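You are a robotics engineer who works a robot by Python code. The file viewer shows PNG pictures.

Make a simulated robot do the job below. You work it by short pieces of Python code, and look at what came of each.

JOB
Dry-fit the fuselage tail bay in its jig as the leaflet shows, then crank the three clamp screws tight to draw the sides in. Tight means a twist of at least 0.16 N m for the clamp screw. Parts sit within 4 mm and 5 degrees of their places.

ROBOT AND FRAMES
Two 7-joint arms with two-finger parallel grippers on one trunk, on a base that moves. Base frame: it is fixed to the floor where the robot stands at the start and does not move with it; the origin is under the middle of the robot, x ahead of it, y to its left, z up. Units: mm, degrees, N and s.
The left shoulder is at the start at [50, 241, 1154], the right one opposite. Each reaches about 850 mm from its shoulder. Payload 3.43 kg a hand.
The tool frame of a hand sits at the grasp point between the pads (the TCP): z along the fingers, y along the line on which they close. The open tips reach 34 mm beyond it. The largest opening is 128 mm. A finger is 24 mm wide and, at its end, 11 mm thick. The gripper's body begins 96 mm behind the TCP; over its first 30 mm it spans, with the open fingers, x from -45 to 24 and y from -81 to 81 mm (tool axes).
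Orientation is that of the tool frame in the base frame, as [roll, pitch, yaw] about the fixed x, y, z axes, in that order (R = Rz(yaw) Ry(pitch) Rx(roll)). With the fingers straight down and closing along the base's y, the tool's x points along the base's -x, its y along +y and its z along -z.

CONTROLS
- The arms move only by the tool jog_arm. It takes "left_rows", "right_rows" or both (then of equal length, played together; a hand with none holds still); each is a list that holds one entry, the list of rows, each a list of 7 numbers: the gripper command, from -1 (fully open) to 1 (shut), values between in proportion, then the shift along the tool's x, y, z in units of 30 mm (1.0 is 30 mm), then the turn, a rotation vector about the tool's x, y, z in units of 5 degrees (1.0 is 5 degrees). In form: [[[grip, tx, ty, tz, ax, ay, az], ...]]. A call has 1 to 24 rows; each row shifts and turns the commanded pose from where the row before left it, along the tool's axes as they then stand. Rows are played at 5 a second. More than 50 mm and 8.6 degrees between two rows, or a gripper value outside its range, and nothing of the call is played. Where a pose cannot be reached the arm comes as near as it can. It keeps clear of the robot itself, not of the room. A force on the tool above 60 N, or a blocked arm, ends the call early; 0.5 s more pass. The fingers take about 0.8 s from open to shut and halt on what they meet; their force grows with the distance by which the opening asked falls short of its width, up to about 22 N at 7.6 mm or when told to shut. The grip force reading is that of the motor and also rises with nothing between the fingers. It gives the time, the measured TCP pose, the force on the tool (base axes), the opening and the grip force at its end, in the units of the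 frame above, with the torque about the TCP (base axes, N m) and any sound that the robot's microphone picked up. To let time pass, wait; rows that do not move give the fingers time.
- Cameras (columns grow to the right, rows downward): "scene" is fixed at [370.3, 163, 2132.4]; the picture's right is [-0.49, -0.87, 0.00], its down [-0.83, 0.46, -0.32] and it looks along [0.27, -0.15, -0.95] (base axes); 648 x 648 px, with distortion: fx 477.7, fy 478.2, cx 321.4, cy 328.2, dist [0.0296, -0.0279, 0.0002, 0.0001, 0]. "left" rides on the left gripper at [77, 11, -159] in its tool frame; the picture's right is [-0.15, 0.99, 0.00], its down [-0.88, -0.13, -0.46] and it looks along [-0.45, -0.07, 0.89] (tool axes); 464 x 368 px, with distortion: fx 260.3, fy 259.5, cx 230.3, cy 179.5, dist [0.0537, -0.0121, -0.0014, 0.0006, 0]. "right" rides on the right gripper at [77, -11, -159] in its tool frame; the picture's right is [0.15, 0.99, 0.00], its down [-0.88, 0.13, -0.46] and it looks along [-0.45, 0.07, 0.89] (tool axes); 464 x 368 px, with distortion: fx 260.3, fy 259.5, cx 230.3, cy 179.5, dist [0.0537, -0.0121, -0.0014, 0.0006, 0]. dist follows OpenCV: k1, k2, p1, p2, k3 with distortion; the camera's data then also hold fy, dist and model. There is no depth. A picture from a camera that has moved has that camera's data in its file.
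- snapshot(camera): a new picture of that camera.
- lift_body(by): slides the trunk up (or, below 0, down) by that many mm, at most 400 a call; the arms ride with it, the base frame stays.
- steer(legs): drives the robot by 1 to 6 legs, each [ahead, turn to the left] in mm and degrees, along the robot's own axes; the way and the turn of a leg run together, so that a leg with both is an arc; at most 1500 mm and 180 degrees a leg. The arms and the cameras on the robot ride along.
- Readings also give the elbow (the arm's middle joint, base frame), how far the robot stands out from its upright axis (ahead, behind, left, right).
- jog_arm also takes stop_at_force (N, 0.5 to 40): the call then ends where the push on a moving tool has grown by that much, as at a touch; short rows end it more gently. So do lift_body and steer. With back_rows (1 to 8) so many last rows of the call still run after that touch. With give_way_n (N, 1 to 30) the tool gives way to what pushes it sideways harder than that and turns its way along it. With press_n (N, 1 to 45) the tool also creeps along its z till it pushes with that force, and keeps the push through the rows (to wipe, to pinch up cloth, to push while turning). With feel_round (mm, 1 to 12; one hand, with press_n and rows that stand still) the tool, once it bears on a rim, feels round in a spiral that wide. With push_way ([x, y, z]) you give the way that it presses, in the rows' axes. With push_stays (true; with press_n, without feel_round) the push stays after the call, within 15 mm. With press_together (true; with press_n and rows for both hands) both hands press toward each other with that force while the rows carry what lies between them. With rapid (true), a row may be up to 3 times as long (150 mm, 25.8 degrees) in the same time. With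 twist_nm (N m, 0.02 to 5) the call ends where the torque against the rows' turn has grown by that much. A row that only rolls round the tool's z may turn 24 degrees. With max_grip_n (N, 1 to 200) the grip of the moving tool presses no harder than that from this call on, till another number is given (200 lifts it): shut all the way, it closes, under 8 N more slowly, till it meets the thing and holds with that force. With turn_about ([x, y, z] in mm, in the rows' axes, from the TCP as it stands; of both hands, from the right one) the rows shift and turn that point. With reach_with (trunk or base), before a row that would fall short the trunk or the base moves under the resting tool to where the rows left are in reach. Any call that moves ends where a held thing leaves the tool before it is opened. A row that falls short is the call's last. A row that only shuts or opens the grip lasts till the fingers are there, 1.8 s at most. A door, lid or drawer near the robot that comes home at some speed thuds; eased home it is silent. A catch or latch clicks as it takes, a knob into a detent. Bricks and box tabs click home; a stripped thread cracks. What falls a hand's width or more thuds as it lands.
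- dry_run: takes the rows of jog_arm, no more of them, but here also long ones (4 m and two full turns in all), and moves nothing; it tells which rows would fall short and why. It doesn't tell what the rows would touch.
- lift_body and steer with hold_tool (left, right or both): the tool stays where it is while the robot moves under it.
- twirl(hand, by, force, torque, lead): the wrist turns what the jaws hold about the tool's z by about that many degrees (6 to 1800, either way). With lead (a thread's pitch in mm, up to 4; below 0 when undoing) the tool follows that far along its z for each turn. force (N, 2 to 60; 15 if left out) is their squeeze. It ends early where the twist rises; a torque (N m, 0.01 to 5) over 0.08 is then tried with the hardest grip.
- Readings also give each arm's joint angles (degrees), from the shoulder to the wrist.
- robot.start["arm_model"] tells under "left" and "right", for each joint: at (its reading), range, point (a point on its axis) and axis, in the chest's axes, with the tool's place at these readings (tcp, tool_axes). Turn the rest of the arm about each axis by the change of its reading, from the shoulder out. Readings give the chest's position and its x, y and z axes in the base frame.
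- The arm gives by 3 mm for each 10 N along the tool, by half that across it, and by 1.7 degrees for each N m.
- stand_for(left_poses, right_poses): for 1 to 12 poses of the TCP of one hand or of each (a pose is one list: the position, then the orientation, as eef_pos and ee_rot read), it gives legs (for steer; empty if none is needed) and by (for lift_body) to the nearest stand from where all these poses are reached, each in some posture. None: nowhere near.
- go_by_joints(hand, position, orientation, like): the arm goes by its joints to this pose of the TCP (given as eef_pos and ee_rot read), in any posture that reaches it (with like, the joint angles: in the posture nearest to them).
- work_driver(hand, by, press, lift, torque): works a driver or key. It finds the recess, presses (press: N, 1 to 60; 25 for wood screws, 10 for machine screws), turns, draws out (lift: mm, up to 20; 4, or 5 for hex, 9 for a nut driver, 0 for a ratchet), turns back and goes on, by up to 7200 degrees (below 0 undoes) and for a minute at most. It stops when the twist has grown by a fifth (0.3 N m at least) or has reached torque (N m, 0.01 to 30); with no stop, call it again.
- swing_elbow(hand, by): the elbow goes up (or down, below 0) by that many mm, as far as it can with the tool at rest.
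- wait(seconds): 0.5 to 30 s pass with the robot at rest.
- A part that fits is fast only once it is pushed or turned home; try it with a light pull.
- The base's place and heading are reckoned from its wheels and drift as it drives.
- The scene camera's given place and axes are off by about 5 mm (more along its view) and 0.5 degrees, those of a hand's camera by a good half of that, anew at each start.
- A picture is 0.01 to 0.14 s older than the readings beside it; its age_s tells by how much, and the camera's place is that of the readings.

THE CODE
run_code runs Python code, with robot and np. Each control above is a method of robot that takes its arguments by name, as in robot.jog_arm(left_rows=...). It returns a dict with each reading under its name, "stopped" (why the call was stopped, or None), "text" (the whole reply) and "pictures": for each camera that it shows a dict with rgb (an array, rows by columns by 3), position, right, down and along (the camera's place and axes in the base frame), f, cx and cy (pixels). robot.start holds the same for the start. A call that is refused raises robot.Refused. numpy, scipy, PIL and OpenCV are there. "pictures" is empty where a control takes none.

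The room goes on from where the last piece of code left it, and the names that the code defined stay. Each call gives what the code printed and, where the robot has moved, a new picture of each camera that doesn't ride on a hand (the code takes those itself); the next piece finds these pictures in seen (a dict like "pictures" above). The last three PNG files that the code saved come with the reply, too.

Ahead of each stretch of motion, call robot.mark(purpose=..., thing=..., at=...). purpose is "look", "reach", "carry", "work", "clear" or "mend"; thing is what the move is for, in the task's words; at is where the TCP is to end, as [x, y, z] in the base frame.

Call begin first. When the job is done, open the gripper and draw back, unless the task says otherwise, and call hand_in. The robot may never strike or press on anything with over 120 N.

Request:
begin()

```text
The code runs in /workdir/runs/start0.
t: 0.0
left_eef_pos: [393.8, 197.4, 1200.2]
left_ee_rot: [-179.9, 0.0, -179.9]
left_wrist_force: [0.6, 0.2, -0.5]
left_ft_torque: [-0.01, 0.01, 0.02]
left_width: 128.1
left_grip_force: 0.0
left_joint angles: [125.1, 40.1, -84.0, 93.5, -58.9, 115.2, -117.9]
left_elbow: [249.6, 428.9, 1297.1]
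right_eef_pos: [351.9, -124.2, 1264.3]
right_ee_rot: [179.9, 0.0, 179.8]
right_wrist_force: [0.2, -0.6, -1.4]
right_ft_torque: [0.03, -0.02, 0.0]
right_width: 128.0
right_grip_force: 0.1
right_joint angles: [136.3, 27.8, -86.3, 85.9, -47.5, 115.2, -110.4]
right_elbow: [241.9, -366.9, 1361.2]
trunk travel left (down, up): [-325.0, 76.0]
robot x, y, heading: [-2.5, -1.1, -0.0]
stands out: [440.0, 280.0, 491.0, 431.0]
chest position: [0.1, -1.3, 1154.0]
chest axes: [[1.0, 0.0, 0.0], [0.0, 1.0, 0.0], [0.0, 0.0, 1.0]]
at 0 s; pictures: scene
```

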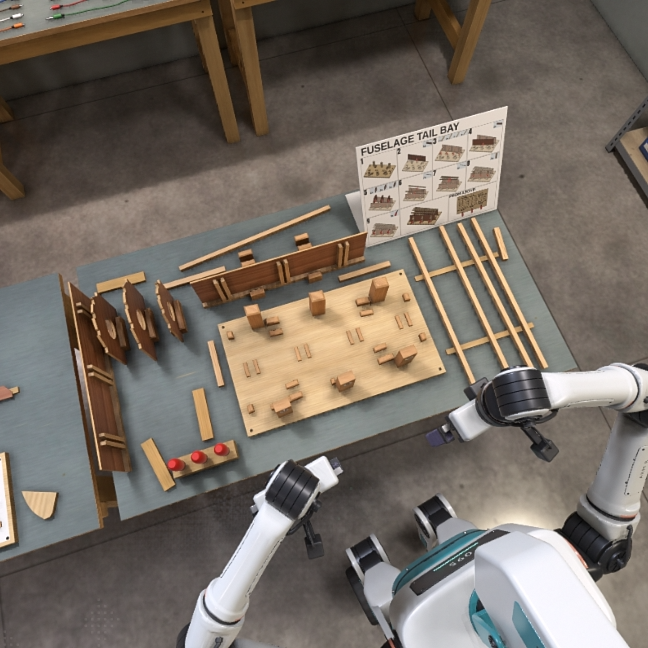

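```python
import cv2, json
from PIL import Image
print(robot.start.keys())
for k,v in robot.start.items():
    if k not in('pictures','text'): print(k,v)
P0=robot.start['pictures']['scene']
print({k:v for k,v in P0.items() if k!='rgb'})
def save(a,name,box=None,s=1):
    im=Image.fromarray(a)
    if box: im=im.crop(box)
    if s!=1: im=im.resize((int(im.width*s),int(im.height*s)),Image.LANCZOS)
    im.save(name)
save(P0['rgb'],'leaf.png',(340,95,520,255),6)
L=robot.snapshot(camera='left'); R=robot.snapshot(camera='right')
print(L.keys())
save(L['pictures']['left']['rgb'],'l.png',s=2);save(R['pictures']['right']['rgb'],'r.png',s=2)
```

```text
dict_keys(['stopped', 'text', 't', 'left_eef_pos', 'left_ee_rot', 'left_wrist_force', 'left_ft_torque', 'left_width', 'left_grip_force', 'left_joint angles', 'left_elbow', 'right_eef_pos', 'right_ee_rot', 'right_wrist_force', 'right_ft_torque', 'right_width', 'right_grip_force', 'right_joint angles', 'right_elbow', 'trunk travel left (down, up)', 'robot x, y, heading', 'stands out', 'chest position', 'chest axes', 'pictures', 'arm_model'])
stopped None
t 0.0
left_eef_pos [393.8, 197.4, 1200.2]
left_ee_rot [-179.9, 0.0, -179.9]
left_wrist_force [0.6, 0.2, -0.5]
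left_ft_torque [-0.01, 0.01, 0.02]
left_width 128.1
left_grip_force 0.0
left_joint angles [125.1, 40.1, -84.0, 93.5, -58.9, 115.2, -117.9]
left_elbow [249.6, 428.9, 1297.1]
right_eef_pos [351.9, -124.2, 1264.3]
right_ee_rot [179.9, 0.0, 179.8]
right_wrist_force [0.2, -0.6, -1.4]
right_ft_torque [0.03, -0.02, 0.0]
right_width 128.0
right_grip_force 0.1
right_joint angles [136.3, 27.8, -86.3, 85.9, -47.5, 115.2, -110.4]
right_elbow [241.9, -366.9, 1361.2]
trunk travel left (down, up) [-325.0, 76.0]
robot x, y, heading [-2.5, -1.1, -0.0]
stands out [440.0, 280.0, 491.0, 431.0]
chest position [0.1, -1.3, 1154.0]
chest axes [[1.0, 0.0, 0.0], [0.0, 1.0, 0.0], [0.0, 0.0, 1.0]]
arm_model {'left': {'at': [125.09, 40.12, -83.99, 93.52, -58.93, 115.16, -117.91], 'range': [[-66.0, 170.0], [-23.0, 147.0], [-147.0, 147.0], [2.0, 144.0], [-164.0, 164.0], [-115.0, 115.0], [-172.0, 172.0]], 'point': [[50.0, 176.8, 0.0], [50.0, 241.2, 0.0], [108.2, 301.1, 40.9], [253.3, 425.7, 145.3], [307.1, 360.9, 195.6], [393.8, 198.0, 282.5], [393.8, 198.0, 227.5]], 'axis': [[0.0, -1.0, 0.0], [-0.5748, 0.0, 0.8183], [-0.6258, -0.6443, -0.4396], [0.6268, -0.08, -0.775], [-0.4249, 0.7987, -0.4261], [0.8829, 0.4695, -0.0004], [-0.0002, 0.0011, 1.0]], 'slides': [False, False, False, False, False, False, False], 'tcp': [393.9, 197.7, 46.5], 'tool_axes': [[-1.0, -0.0017, -0.0002], [-0.0017, 1.0, -0.0011], [0.0002, -0.0011, -1.0]]}, 'right': {'at': [136.35, 27.78, -86.25, 85.87, -47.48, 115.16, -110.4], 'range': [[-66.0, 170.0], [-23.0, 147.0], [-147.0, 147.0], [2.0, 144.0], [-164.0, 164.0], [-115.0, 115.0], [-172.0, 172.0]], 'point': [[50.0, -176.7, 0.0], [50.0, -241.1, 0.0], [106.8, -284.5, 59.5], [244.8, -368.0, 206.1], [287.0, -297.2, 259.3], [351.7, -124.5, 346.3], [351.7, -124.4, 291.3]], 'axis': [[0.0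, -1.0, 0.0], [0.7236, 0.0, -0.6903], [0.6107, -0.4661, 0.6402], [-0.743, -0.0578, 0.6667], [0.317, 0.847, 0.4267], [-0.9366, 0.3504, 0.0002], [0.0004, 0.0017, -1.0]], 'slides': [False, False, False, False, False, False, False], 'tcp': [351.8, -124.0, 110.3], 'tool_axes': [[-1.0, 0.002, -0.0004], [0.002, 1.0, 0.0017], [0.0004, 0.0017, -1.0]]}}
{'position': array([ 370.3,  163. , 2132.4]), 'right': array([-0.4899, -0.8718,  0.    ]), 'down': array([-0.8274,  0.4649, -0.315 ]), 'along': array([ 0.2746, -0.1543, -0.9491]), 'f': 477.7, 'cx': 321.4, 'cy': 328.2, 'fy': 478.2, 'dist': array([ 0.0296, -0.0279,  0.0002,  0.0001,  0.    ]), 'model': 'radial', 'age_s': 0.054}
dict_keys(['stopped', 'text', 'taken', 'pictures'])
at 0 s; pictures: leaf.png, l.png, r.png
```

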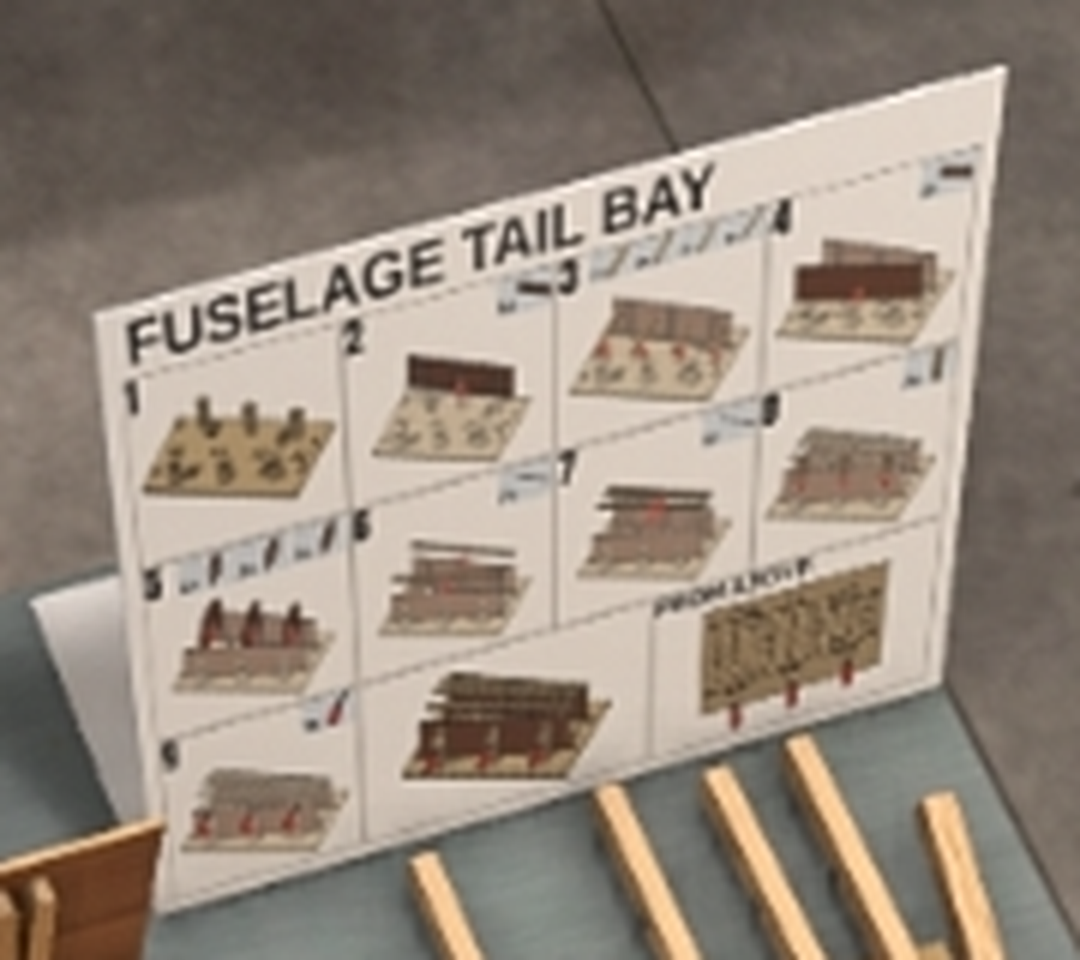

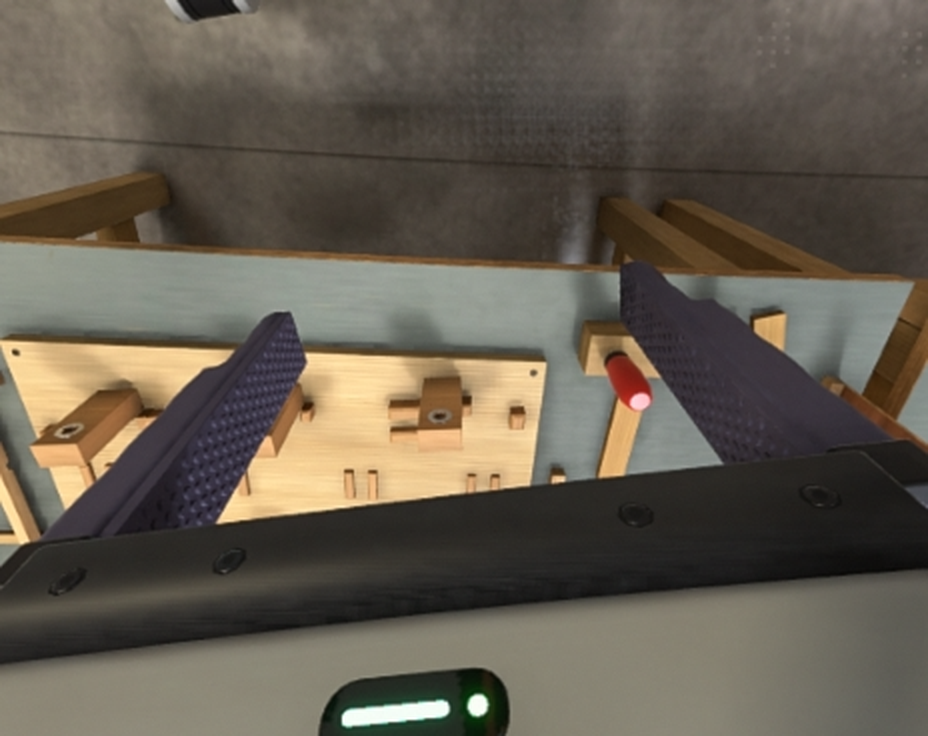

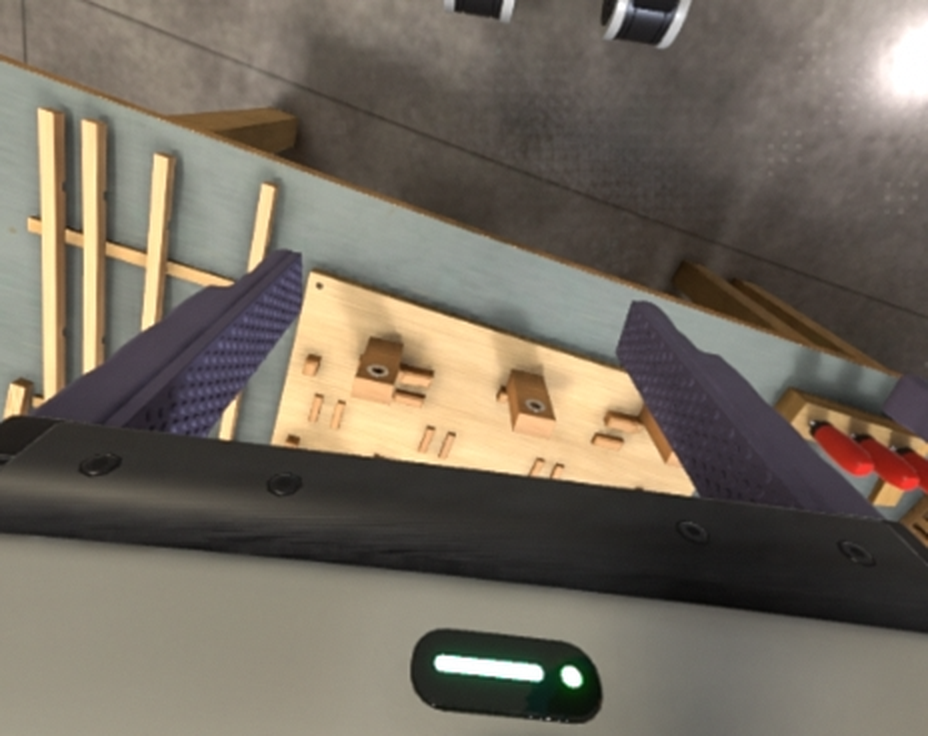

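```python
save(P0['rgb'],'a.png',(50,240,250,500),5)
save(P0['rgb'],'b.png',(170,190,450,450),4.5)
save(P0['rgb'],'c.png',(380,190,600,410),5)
```

```text
at 0 s; pictures: a.png, b.png, c.png
```

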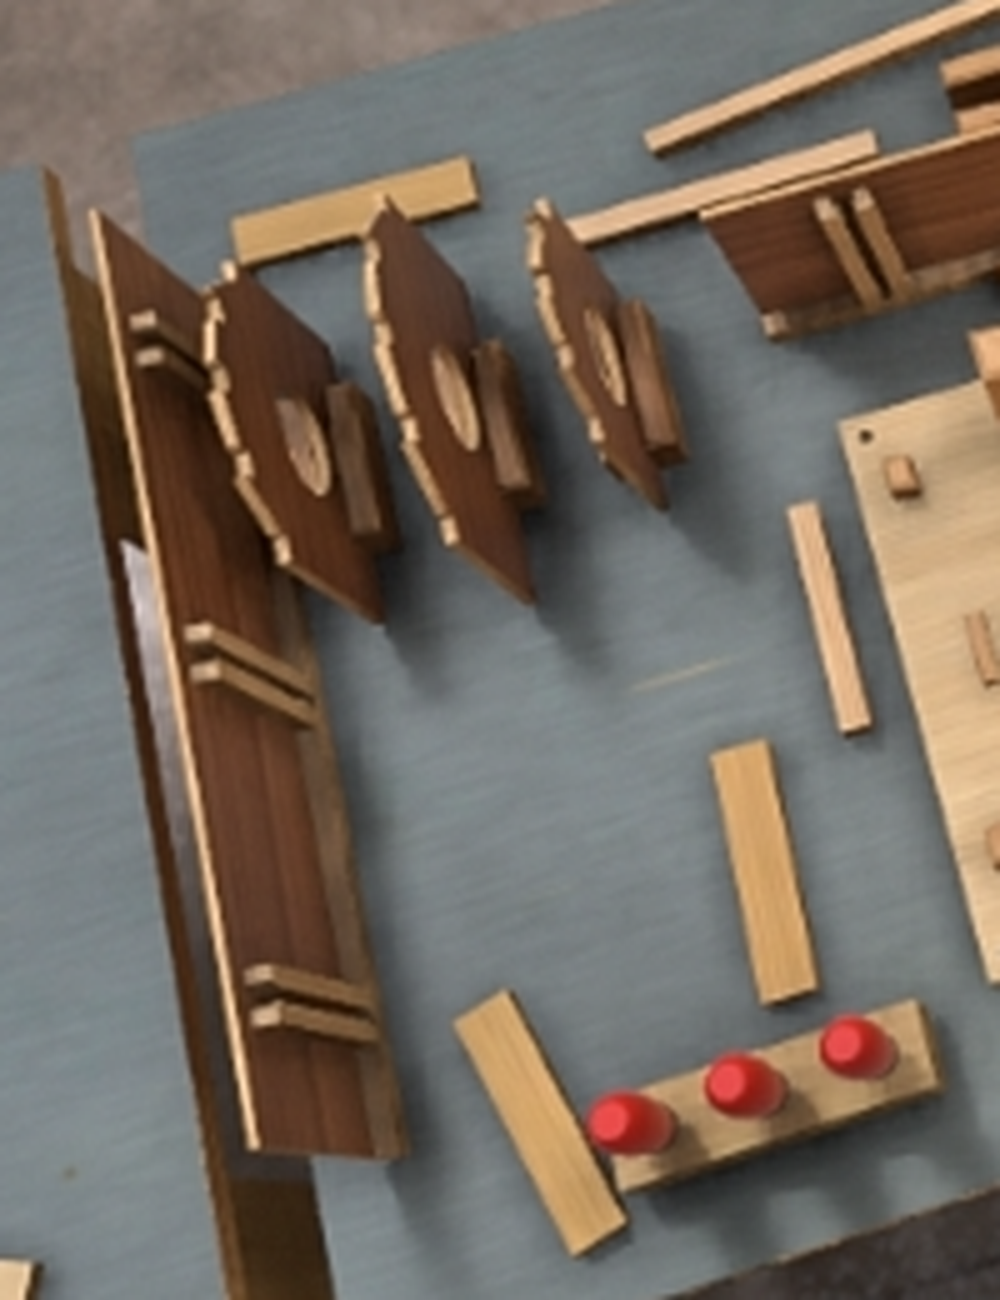

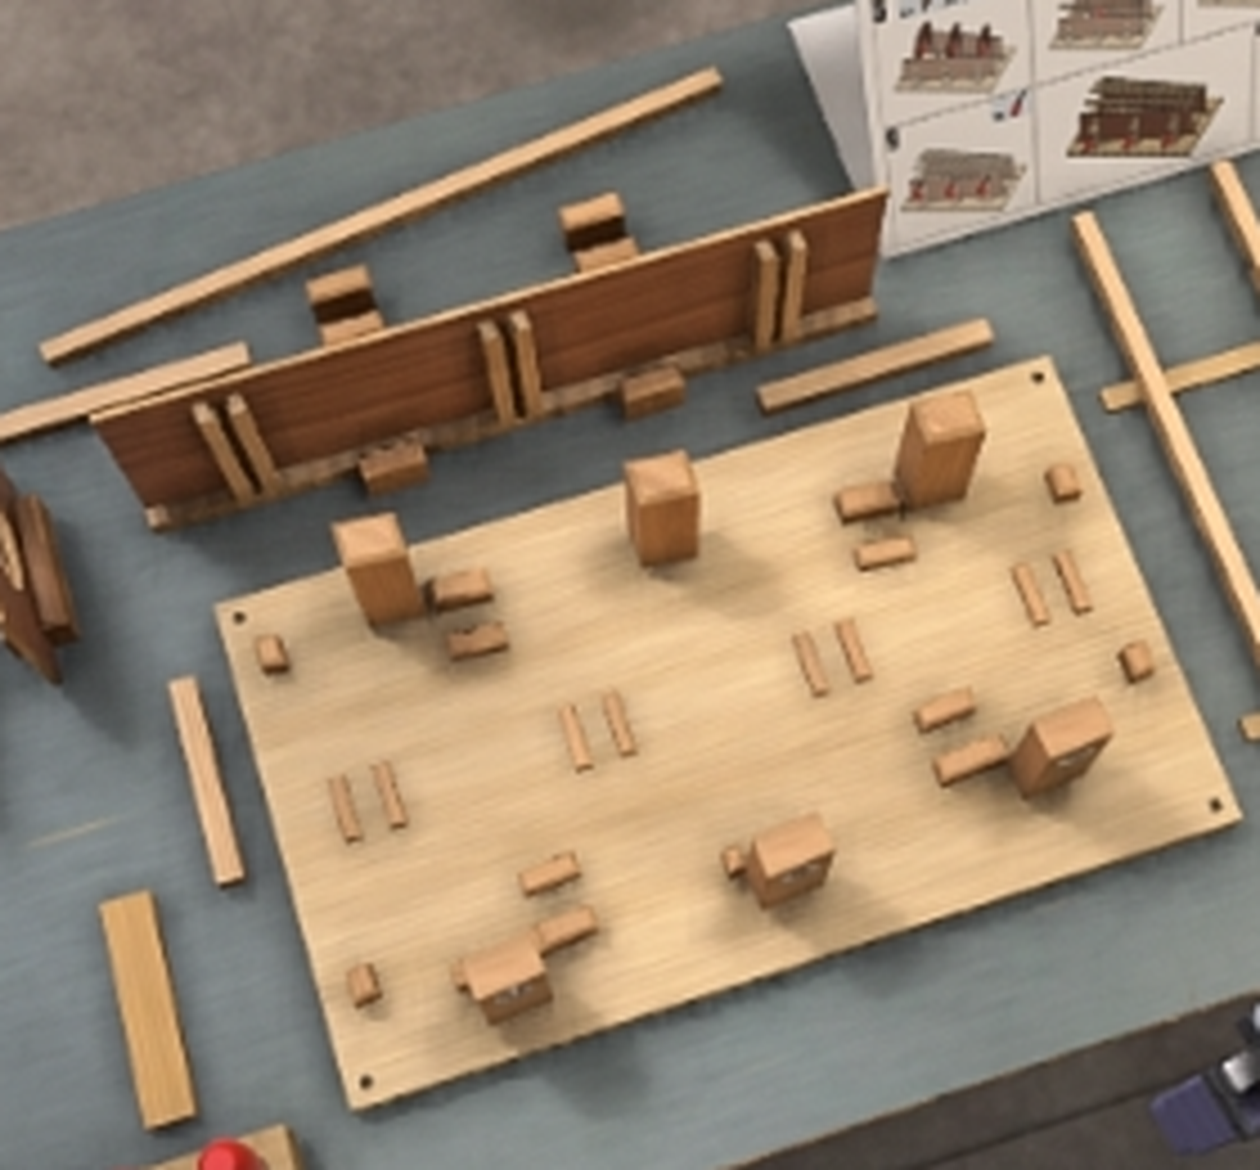

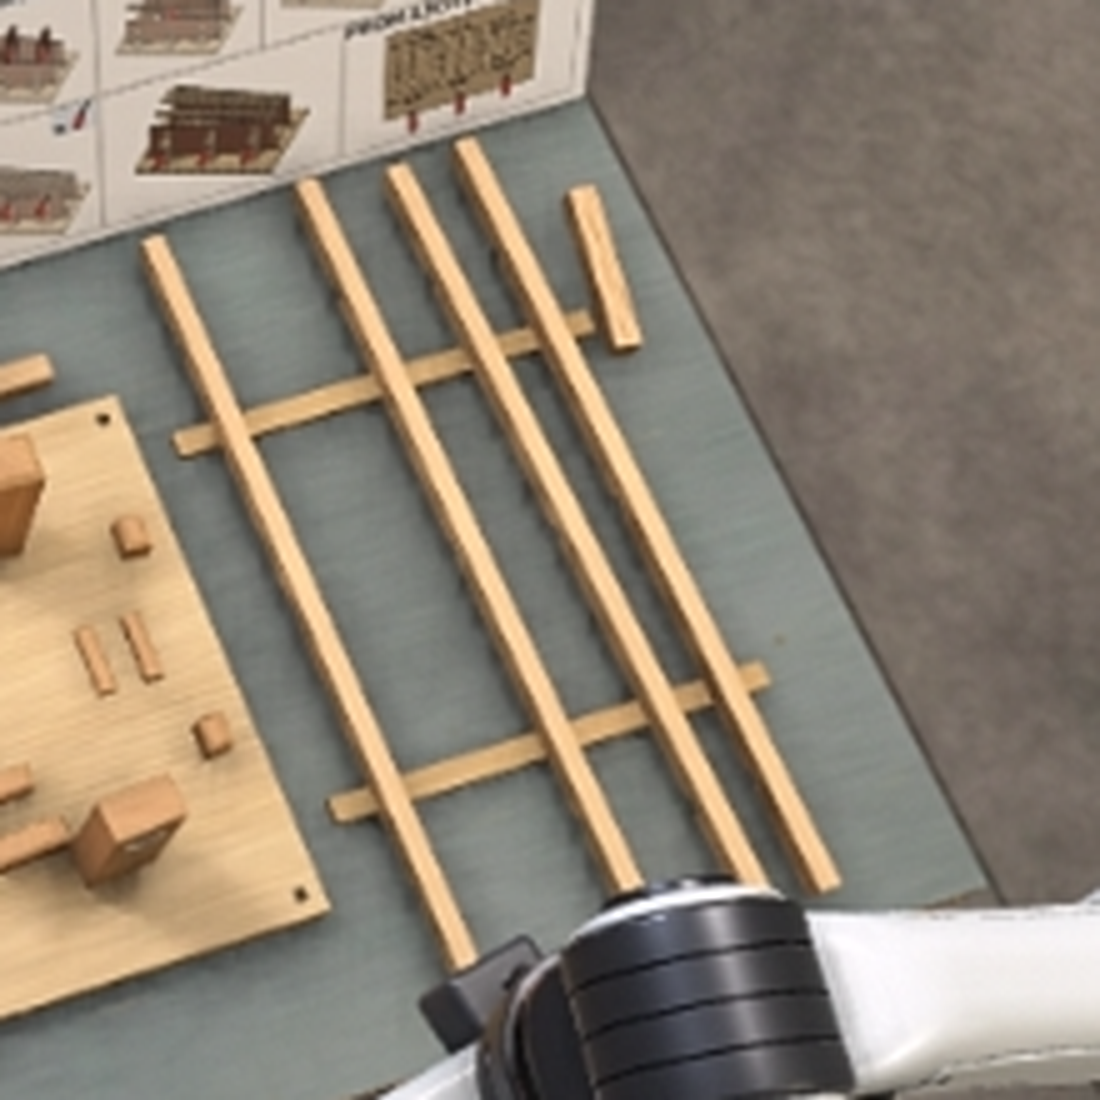

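```python
from scipy.spatial.transform import Rotation as Rot
from scipy.optimize import least_squares
np.set_printoptions(precision=2,suppress=True,linewidth=160)
PL0=L['pictures']['left'];PR0=R['pictures']['right']
print({k:v for k,v in PL0.items() if k!='rgb'})
def Kof(P): return np.array([[P['f'],0,P['cx']],[0,P.get('fy',P['f']),P['cy']],[0,0,1.]])
def Rof(P):
    M=np.array([P['right'],P['down'],P['along']],float)
    u,s,vt=np.linalg.svd(M); return u@vt
def ray(P,uv):
    p=cv2.undistortPoints(np.array([[uv]],float),Kof(P),np.array(P['dist'],float))[0,0]
    d=Rof(P).T@np.array([p[0],p[1],1.]); return np.array(P['position'],float),d/np.linalg.norm(d)
def onz(P,uv,z):
    o,d=ray(P,uv); return o+d*(z-o[2])/d[2]
def proj(P,X):
    X=np.atleast_2d(np.array(X,float)); Xc=(X-P['position'])@Rof(P).T
    uv,_=cv2.projectPoints(Xc,np.zeros(3),np.zeros(3),Kof(P),np.array(P['dist'],float))
    return uv[:,0] if len(X)>1 else uv[0,0]
def tri(obs):
    A=np.zeros((3,3));b=np.zeros(3)
    for P,uv in obs:
        o,d=ray(P,uv);M=np.eye(3)-np.outer(d,d);A+=M;b+=M@o
    X=np.linalg.solve(A,b)
    return X,[np.round(proj(P,X)-uv,1) for P,uv in obs]
def zoom(P,box,s,name,grid=10,pts=None,lines=None):
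    # crop with exact pixel coordinates ticks
    a=P['rgb']; x0,y0,x1,y1=box
    M=np.array([[s,0,-x0*s],[0,s,-y0*s]],float)
    im=cv2.warpAffine(a,M,(int((x1-x0)*s),int((y1-y0)*s)),flags=cv2.INTER_CUBIC)
    if grid:
        for x in range(int(np.ceil(x0/grid))*grid,int(x1),grid):
            X=int((x-x0)*s);cv2.line(im,(X,0),(X,8),(255,255,0),1);cv2.putText(im,str(x),(X-10,20),0,0.38,(255,255,0),1)
        for y in range(int(np.ceil(y0/grid))*grid,int(y1),grid):
            Y=int((y-y0)*s);cv2.line(im,(0,Y),(8,Y),(255,255,0),1);cv2.putText(im,str(y),(10,Y+4),0,0.38,(255,255,0),1)
    if pts is not None:
        for X in pts:
            u=proj(P,X) if len(X)==3 else np.array(X,float)
            c=((u-[x0,y0])*s).round().astype(int); cv2.drawMarker(im,(int(c[0]),int(c[1])),(0,255,0),cv2.MARKER_CROSS,7,1)
    if lines is not None:
        for a_,b_ in lines:
            pp=proj(P,np.linspace(a_,b_,8)); pp=((pp-[x0,y0])*s*16).round().astype(np.int32)
            cv2.polylines(im,[pp],False,(0,255,255),1,cv2.LINE_AA,4)
    Image.fromarray(im).save(name); return im
def dark(P,uv,r=3):
    g=P['rgb'].astype(float).sum(2);x,y=int(round(uv[0])),int(round(uv[1]))
    w=g[y-r:y+r+1,x-r:x+r+1];w=np.clip(np.median(w)-w-25,0,None)
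    yy,xx=np.mgrid[y-r:y+r+1,x-r:x+r+1];return np.array([(w*xx).sum(),(w*yy).sum()])/w.sum()
sc={'NL':dark(P0,(251,430)),'NR':dark(P0,(440,368.5)),'FL':dark(P0,(223,327)),'FR':dark(P0,(400,273.5))}
print(sc)
lNL=dark(PL0,(266,186),4);lNR=dark(PL0,(7.5,176),4);rNR=dark(PR0,(159.5,142.5),4)
print(tri([(P0,sc['NL']),(PL0,lNL)]))
print(tri([(P0,sc['NR']),(PL0,lNR),(PR0,rNR)]))
print(tri([(PL0,lNR),(PR0,rNR)]))
```

```text
{'position': array([ 317. ,  210.5, 1359.6]), 'right': array([ 0.14,  0.99, -0.  ]), 'down': array([ 0.88, -0.13,  0.46]), 'along': array([ 0.45, -0.07, -0.89]), 'f': 260.3, 'cx': 230.3, 'cy': 179.5, 'fy': 259.5, 'dist': array([ 0.05, -0.01, -0.  ,  0.  ,  0.  ]), 'model': 'radial', 'age_s': 0.035}
{'NL': array([250.9 , 430.07]), 'NR': array([439.8 , 368.33]), 'FL': array([222.7 , 326.81]), 'FR': array([400.13, 273.44])}
(array([578.42, 248.86, 894.77]), [array([ 1.1, -0.6]), array([ 1.5, -0.1])])
(array([ 480.75, -257.58,  888.92]), [array([-1.1, -0.8]), array([-1.8, -2.3]), array([-0.1,  0.9])])
(array([ 483.39, -258.41,  886.02]), [array([-0.3, -1.7]), array([-0.2,  1.5])])
at 0 s; pictures: none, as the robot has not moved
```

```python
for k,v in sc.items(): print(k,onz(P0,v,890))
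for n,uv in dict(tNR=(579,371),tFR=(498,209),tFL=(77,267),tNL=(121,521)).items(): print(n,onz(P0,uv,878))
for n,uv in dict(lbl=(366,247),lbr=(498,209)).items(): print(n,onz(P0,uv,878))
def ortho(P,O,ex,ey,xr,yr,s,name,grid=50):
    # picture: right=ex, up=ey
    xs=np.arange(xr[0],xr[1],1/s);ys=np.arange(yr[1],yr[0],-1/s)
    X,Y=np.meshgrid(xs,ys);W=np.array(O)+X[...,None]*np.array(ex)+Y[...,None]*np.array(ey)
    Xc=(W-P['position'])@Rof(P).T
    x=Xc[...,0]/Xc[...,2];y=Xc[...,1]/Xc[...,2];k1,k2,p1,p2,k3=P['dist'];r2=x*x+y*y
    c=1+k1*r2+k2*r2*r2
    u=(x*c+2*p1*x*y+p2*(r2+2*x*x))*P['f']+P['cx'];v=(y*c+p1*(r2+2*y*y)+2*p2*x*y)*P.get('fy',P['f'])+P['cy']
    bad=(Xc[...,2]<=0)|(r2>2.0);u[bad]=-10
    im=cv2.remap(P['rgb'],u.astype(np.float32),v.astype(np.float32),cv2.INTER_CUBIC)
    if grid:
        for gx in range(int(np.ceil(xr[0]/grid))*grid,int(xr[1]),grid):
            a=int((gx-xr[0])*s);cv2.line(im,(a,0),(a,8),(255,255,0),1);cv2.putText(im,str(gx),(a-12,20),0,0.38,(255,255,0),1)
            for gy in range(int(np.ceil(yr[0]/grid))*grid,int(yr[1]),grid):
                b=int((yr[1]-gy)*s);cv2.circle(im,(a,b),1,(0,0,255),-1)
        for gy in range(int(np.ceil(yr[0]/grid))*grid,int(yr[1]),grid):
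            b=int((yr[1]-gy)*s);cv2.line(im,(0,b),(8,b),(255,255,0),1);cv2.putText(im,str(gy),(10,b+4),0,0.38,(255,255,0),1)
    if name: Image.fromarray(im).save(name)
    return im
C={k:onz(P0,v,890) for k,v in sc.items()}
JO=sum(C.values())/4
JU=(C['NR']-C['NL']+C['FR']-C['FL']);JU/=np.linalg.norm(JU);JV=np.cross([0,0,1],JU)
print(JO,JU,JV,np.degrees(np.arctan2(JV[1],JV[0])))
for k in C: print(k,(C[k]-JO)@JU,(C[k]-JO)@JV)
ortho(P0,JO,JU,JV,(-700,650),(-300,480),1.1,'a.png')
ortho(P0,JO,JU,JV,(-300,300),(-190,190),2.5,'b.png',grid=20);
```

```text
NL [579.22 252.22 890.  ]
NR [ 477.48 -258.6   890.  ]
FL [865.74 194.78 890.  ]
FR [ 763.01 -314.62  890.  ]
tNR [ 291.5 -581.7  878. ]
tFR [ 801.93 -687.4   878.  ]
tFL [1238.45  480.33  878.  ]
tNL [542.34 623.95 878.  ]
lbl [ 887.49 -277.45  878.  ]
lbr [ 801.93 -687.4   878.  ]
[671.36 -31.56 890.  ] [-0.2  -0.98  0.  ] [ 0.98 -0.2   0.  ] -11.332946136852016
NL -260.1385294549435 -146.10890954929909
NR 260.715732560939 -145.4887132203301
FL -260.1163680639884 146.10890954929891
FR 259.53916495799297 145.48871322032994
at 0 s; pictures: a.png, b.png
```

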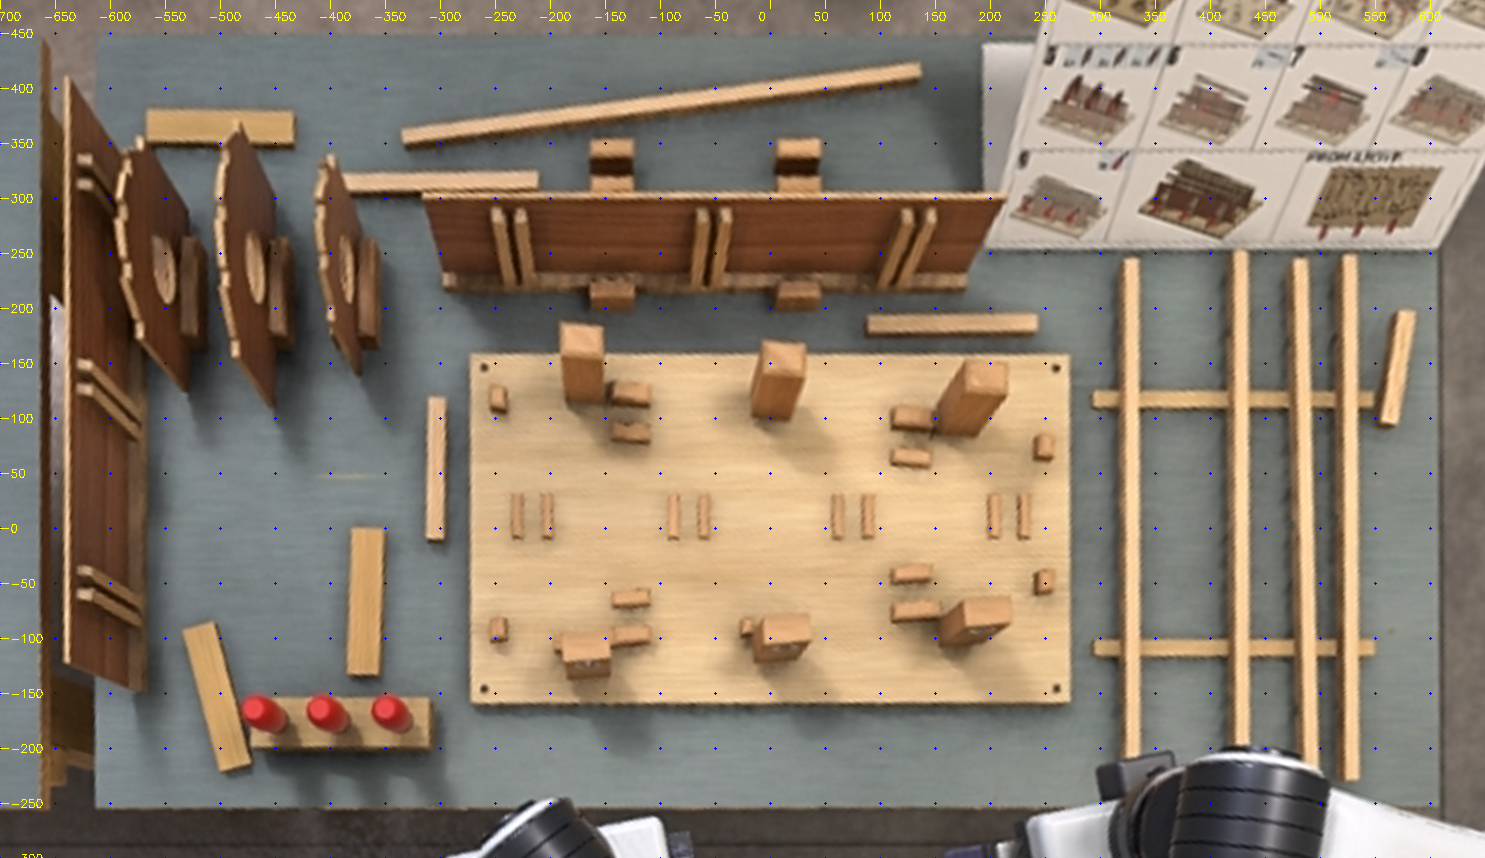

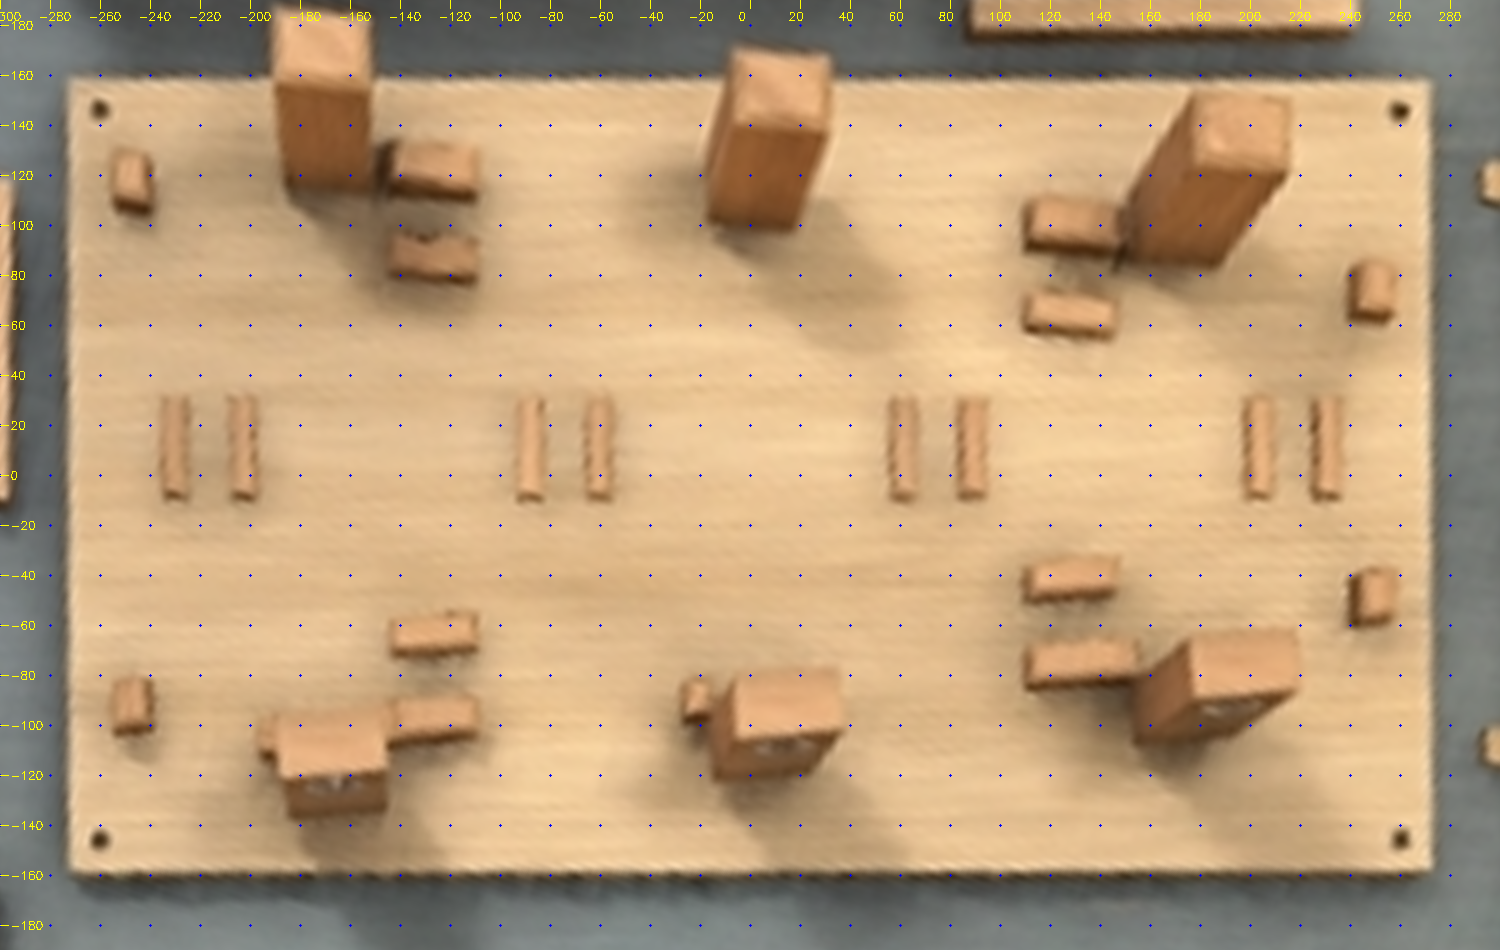

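```python
def J(X): X=np.array(X,float);return np.array([(X-JO)@JU,(X-JO)@JV,X[2]])
def B(u,v,z): X=JO+u*JU+v*JV;X[2]=z;return X
for n,(P,uv) in dict(leg1=(PL0,(82,90)),leg1b=(PL0,(84,102)),leg2=(PL0,(301,100)),leg2b=(PL0,(313,99)),leg3=(PL0,(335,101)),legR=(PR0,(148,60)),legR2=(PR0,(340,133)),w1=(PL0,(105,10)),w2=(PR0,(240,10)),w3=(PR0,(322,23))).items():
    X=onz(P,uv,0);print(n,X,J(X))
for z in (600,800,1000,1200):
    print(z,[onz(P0,uv,z) for uv in [(392,590),(415,555),(450,533),(478,527)]])
for z in (60,150):
    print(z,[onz(P0,uv,z) for uv in [(352,548),(378,535),(416,508),(442,494)]])
save(P0['rgb'],'a.png',(320,460,648,648),4)
print(J([0,0,0]))
```

```text
leg1 [ 414.37 -540.96    0.  ] [ 549.97 -151.88    0.  ]
leg1b [ 470.   -554.83    0.  ] [552.64 -94.61   0.  ]
leg2 [612.72 524.96   0.  ] [-534.14 -166.86    0.  ]
leg2b [616.98 584.06   0.  ] [-592.92 -174.3     0.  ]
leg3 [643.7  692.18   0.  ] [-704.18 -169.34    0.  ]
legR [ 402.86 -522.63    0.  ] [ 534.26 -166.77    0.  ]
legR2 [621.91 536.36   0.  ] [-547.13 -160.09    0.  ]
w1 [ 117.36 -307.69    0.  ] [ 379.62 -488.94    0.  ]
w2 [ 135.9  -108.97    0.  ] [ 181.13 -509.81    0.  ]
w3 [133.15 273.77   0.  ] [-193.61 -587.72    0.  ]
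600 [array([ 32.26, 122.69, 600.  ]), array([ 75.97,  16.51, 600.  ]), array([  75.04, -105.34,  600.  ]), array([  48.33, -186.65,  600.  ])]
800 [array([ 76.38, 127.95, 800.  ]), array([114.38,  35.63, 800.  ]), array([113.57, -70.32, 800.  ]), array([  90.35, -141.01,  800.  ])]
1000 [array([ 120.5 ,  133.21, 1000.  ]), array([ 152.8 ,   54.75, 1000.  ]), array([ 152.11,  -35.29, 1000.  ]), array([ 132.38,  -95.38, 1000.  ])]
1200 [array([ 164.62,  138.47, 1200.  ]), array([ 191.21,   73.87, 1200.  ]), array([ 190.64,   -0.27, 1200.  ]), array([ 174.4 ,  -49.74, 1200.  ])]
60 [array([114.56, 168.17,  60.  ]), array([104.43,  54.04,  60.  ]), array([ 114.69, -132.53,   60.  ]), array([ 107.77, -254.17,   60.  ])]
150 [array([125.66, 167.94, 150.  ]), array([115.97,  58.77, 150.  ]), array([ 125.79, -119.69,  150.  ]), array([ 119.17, -236.05,  150.  ])]
[ 100.99 -664.47    0.  ]
at 0 s; pictures: a.png
```

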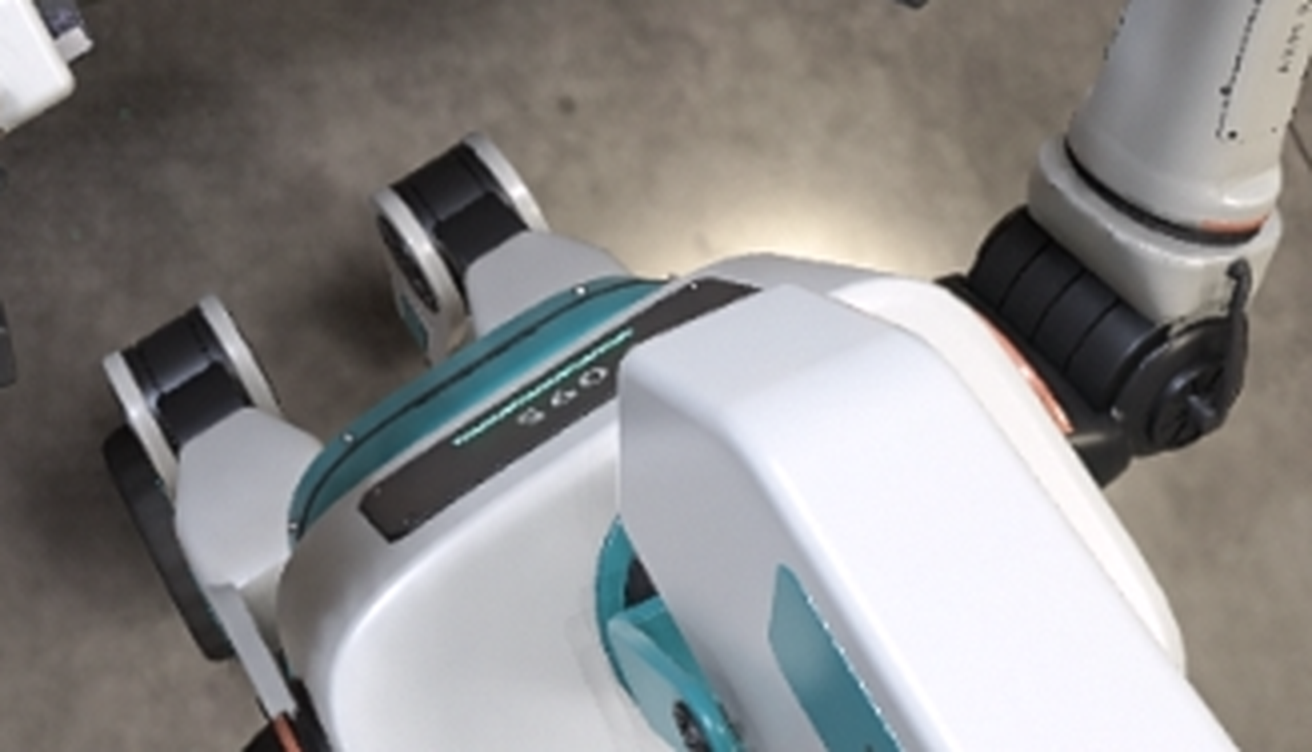

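```python
from scipy.spatial.transform import Slerp
ST=dict(robot.start)
def upd(r):
    global ST
    for k,v in r.items():
        if k not in('pictures','text'): ST[k]=v
    return r
def pose(h): return np.array(ST[h+'_eef_pos'],float),Rot.from_euler('xyz',ST[h+'_ee_rot'],degrees=True)
def eul(R): return [float(x) for x in R.as_euler('xyz',degrees=True)]
GR={'left':-1.0,'right':-1.0}
def gw(w): return float(np.clip(1-2*w/128.,-1,1))
def mkrows(p,R,seq):
    rows=[]
    for (p2,R2,g) in seq:
        d=R.inv().apply(p2-p)/30;a=np.degrees((R.inv()*R2).as_rotvec())/5
        rows.append([float(g)]+[float(x) for x in d]+[float(x) for x in a]);p,R=p2,R2
    return rows
def plan(p,R,g0,wps,v=45,w=8,ease=True,blend=25,n=None):
    # wps: list of (pos,Rot or None,grip or None); one flowing path, corners rounded
    Ps=[p];Rs=[R];Gs=[g0]
    for q in wps:
        Ps.append(np.array(q[0],float) if q[0] is not None else Ps[-1]);Rs.append(q[1] if len(q)>1 and q[1] is not None else Rs[-1]);Gs.append(q[2] if len(q)>2 and q[2] is not None else Gs[-1])
    T=[0]
    for i in range(1,len(Ps)):
        T.append(T[-1]+max(np.linalg.norm(Ps[i]-Ps[i-1])/v,np.degrees((Rs[i-1].inv()*Rs[i]).magnitude())/w,1e-3))
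    T=np.array(T);tot=T[-1]
    N=n or int(np.ceil(tot+(1.0 if ease and tot>1 else 0)));N=max(N,1)
    if ease and N>=3:
        sp=np.ones(N);sp[0]=0.55;sp[-1]=0.45
    else: sp=np.ones(N)
    ts=np.cumsum(sp)/sp.sum()*tot;ts[-1]=tot
    sl=Slerp(T,Rot.concatenate(Rs));Ps=np.array(Ps)
    out=[]
    for t in ts:
        pp=np.array([np.interp(t,T,Ps[:,k]) for k in range(3)])
        out.append((pp,sl(min(t,tot)),np.interp(t,T,Gs)))
    return out
def short(r,hs=('left','right')):
    s='t=%.1f stopped=%s'%(r['t'],r['stopped'])
    for h in hs:
        p=J(r[h+'_eef_pos']);s+='\n %s J=%s rot=%s F=%s T=%s w=%.1f gf=%.1f q=%s'%(h,p,r[h+'_ee_rot'],r[h+'_wrist_force'],r[h+'_ft_torque'],r[h+'_width'],r[h+'_grip_force'],r[h+'_joint angles'])
    return s
def RJ(yaw=0,tilt=0,roll=0):
    # tool down; yaw 0: tool x=-v, closing along u; yaw>0 turns left (seen from above); tilt>0 leans fingers toward tool -x; roll about tool x
    R0=Rot.from_matrix(np.array([-JV,-JU,[0,0,-1.]]).T)
    return Rot.from_euler('z',yaw,degrees=True)*R0*Rot.from_euler('y',-tilt,degrees=True)*Rot.from_euler('x',roll,degrees=True)
print(RJ(0,58).as_matrix())
for z in (1100,1130,1160,1190):
    a,b=J(onz(P0,(356,147),z)),J(onz(P0,(507,107),z));print(a,b,b[0]-a[0])
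CAM={'left':np.array([77,11,-159.]),'right':np.array([77,-11,-159.])}
```

```text
[[-0.52  0.2   0.83]
 [ 0.1   0.98 -0.17]
 [-0.85  0.   -0.53]]
[ 212.5   435.26 1100.  ] [ 637.24  430.36 1100.  ] 424.7349895923649
[ 202.5   412.92 1130.  ] [ 614.9   408.17 1130.  ] 412.3928260048301
[ 192.5   390.59 1160.  ] [ 592.56  385.97 1160.  ] 400.05066241729526
[ 182.51  368.25 1190.  ] [ 570.21  363.78 1190.  ] 387.7084988297604
at 0 s; pictures: none, as the robot has not moved
```

```python
robot.mark(purpose='reach',thing='jig and leaflet on the table',at=[660,110,1200])
r=upd(robot.steer(legs=[[235,-11.3]]))
print(r['text']);print(J([*r['robot x, y, heading'][:2],0]))
PL1=robot.snapshot(camera='left')['pictures']['left'];PR1=robot.snapshot(camera='right')['pictures']['right']
save(PL1['rgb'],'l.png',s=2);save(PR1['rgb'],'r.png',s=2)
```

```text
t: 2.1
left_eef_pos: [655.7, 95.4, 1199.6]
left_ee_rot: [-179.9, 0.0, 169.1]
left_wrist_force: [-0.3, 0.0, -0.1]
left_ft_torque: [-0.02, 0.0, 0.01]
left_width: 128.1
left_grip_force: 0.1
left_joint angles: [125.1, 40.1, -83.9, 93.5, -58.9, 115.2, -117.9]
left_elbow: [558.4, 348.9, 1301.7]
right_eef_pos: [551.6, -211.8, 1264.8]
right_ee_rot: [179.9, 0.0, 168.7]
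right_wrist_force: [0.3, -0.3, -0.1]
right_ft_torque: [0.03, 0.02, 0.01]
right_width: 128.0
right_grip_force: 0.0
right_joint angles: [136.4, 27.8, -86.3, 85.9, -47.5, 115.2, -110.4]
right_elbow: [400.7, -434.2, 1361.0]
trunk travel left (down, up): [-325.0, 76.0]
robot x, y, heading: [229.1, -20.6, -11.3]
stands out: [440.0, 280.0, 490.0, 431.0]
chest position: [230.7, -22.4, 1153.9]
chest axes: [[0.9814, -0.192, -0.0004], [0.192, 0.9814, 0.0001], [0.0004, -0.0002, 1.0]]
[  76.17 -435.79    0.  ]
at 2 s; pictures: scene, l.png, r.png
```

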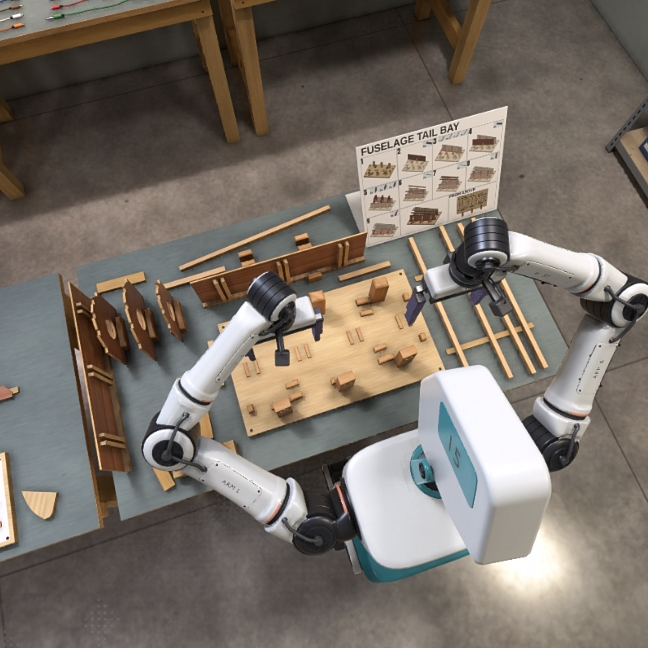

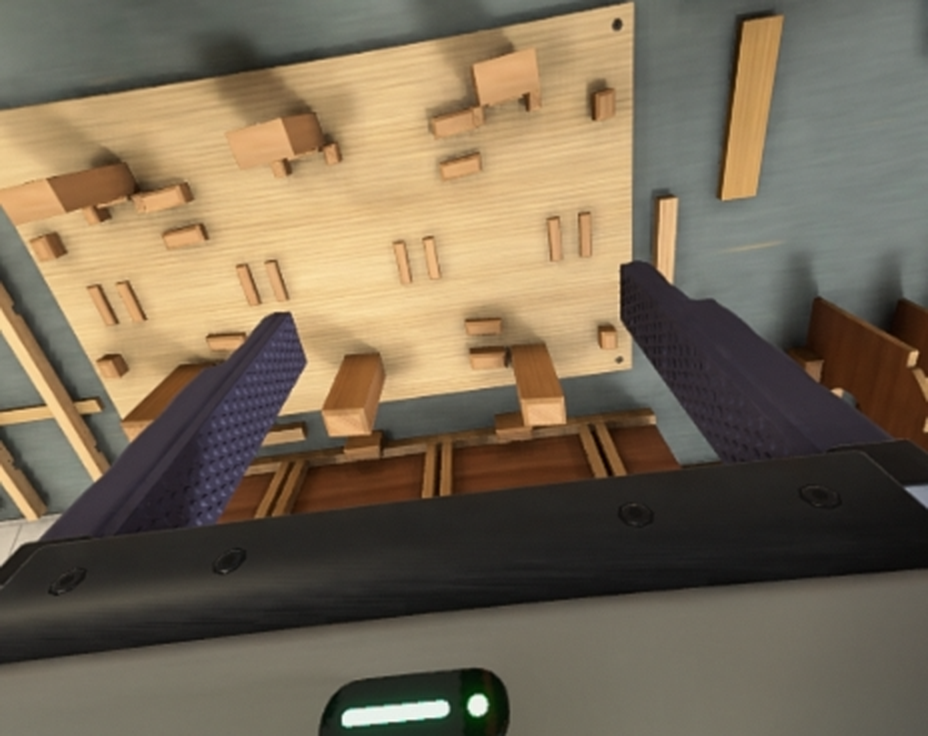

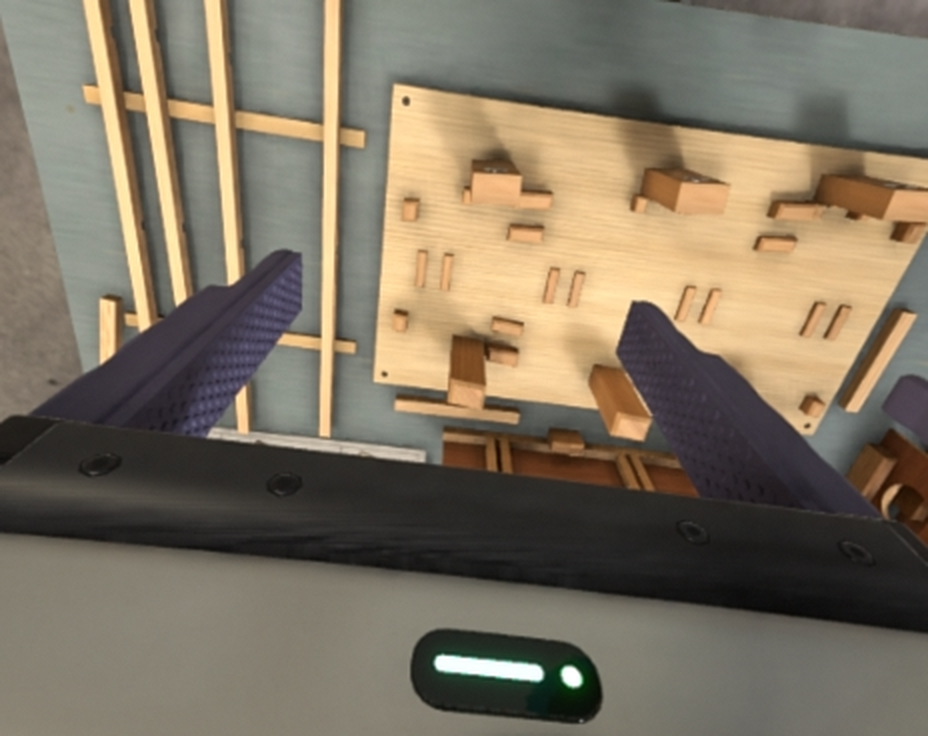

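```python
PS1=seen['scene']
def dry(h,wps,**k):
    p,R=pose(h);rows=mkrows(p,R,plan(p,R,GR[h],wps,**k))
    return robot.dry_run(**{h+'_rows':[rows]})['text']
def go(h,wps,v=45,w=8,ease=True,n=None,hold=0,quiet=False,**k):
    p,R=pose(h);seq=plan(p,R,GR[h],wps,v=v,w=w,ease=ease,n=n)
    seq+= [seq[-1]]*hold
    rows=mkrows(p,R,seq)
    for i in range(0,len(rows),24):
        r=upd(robot.jog_arm(**{h+'_rows':[rows[i:i+24]]},**k))
        GR[h]=rows[min(i+23,len(rows)-1)][0]
        if r['stopped']: break
    if not quiet:
        e=pose(h)[0]-seq[-1][0]
        print(short(r,(h,)),'\n  err(J)',np.array([e@JU,e@JV,e[2]]),'rot',np.degrees((pose(h)[1]*seq[-1][1].inv()).as_rotvec()))
        ex=[l for l in r['text'].split('\n') if not l.startswith(('t:','left_','right_','trunk travel','robot x','stands out','chest '))]
        if ex: print('  ',ex)
    return r
def snap(c): return robot.snapshot(camera=c)['pictures'][c]
Rl=RJ(0,43)*Rot.from_euler('z',8.5,degrees=True)
for Rl in (RJ(0,43),):
    cam=B(405,75,1158);T=cam-Rl.apply(CAM['right']);print(J(T))
    print(dry('right',[(T,Rl)]))
```

```text
[ 394.    239.75 1094.23]
every row is in reach
at 2 s; pictures: scene
```

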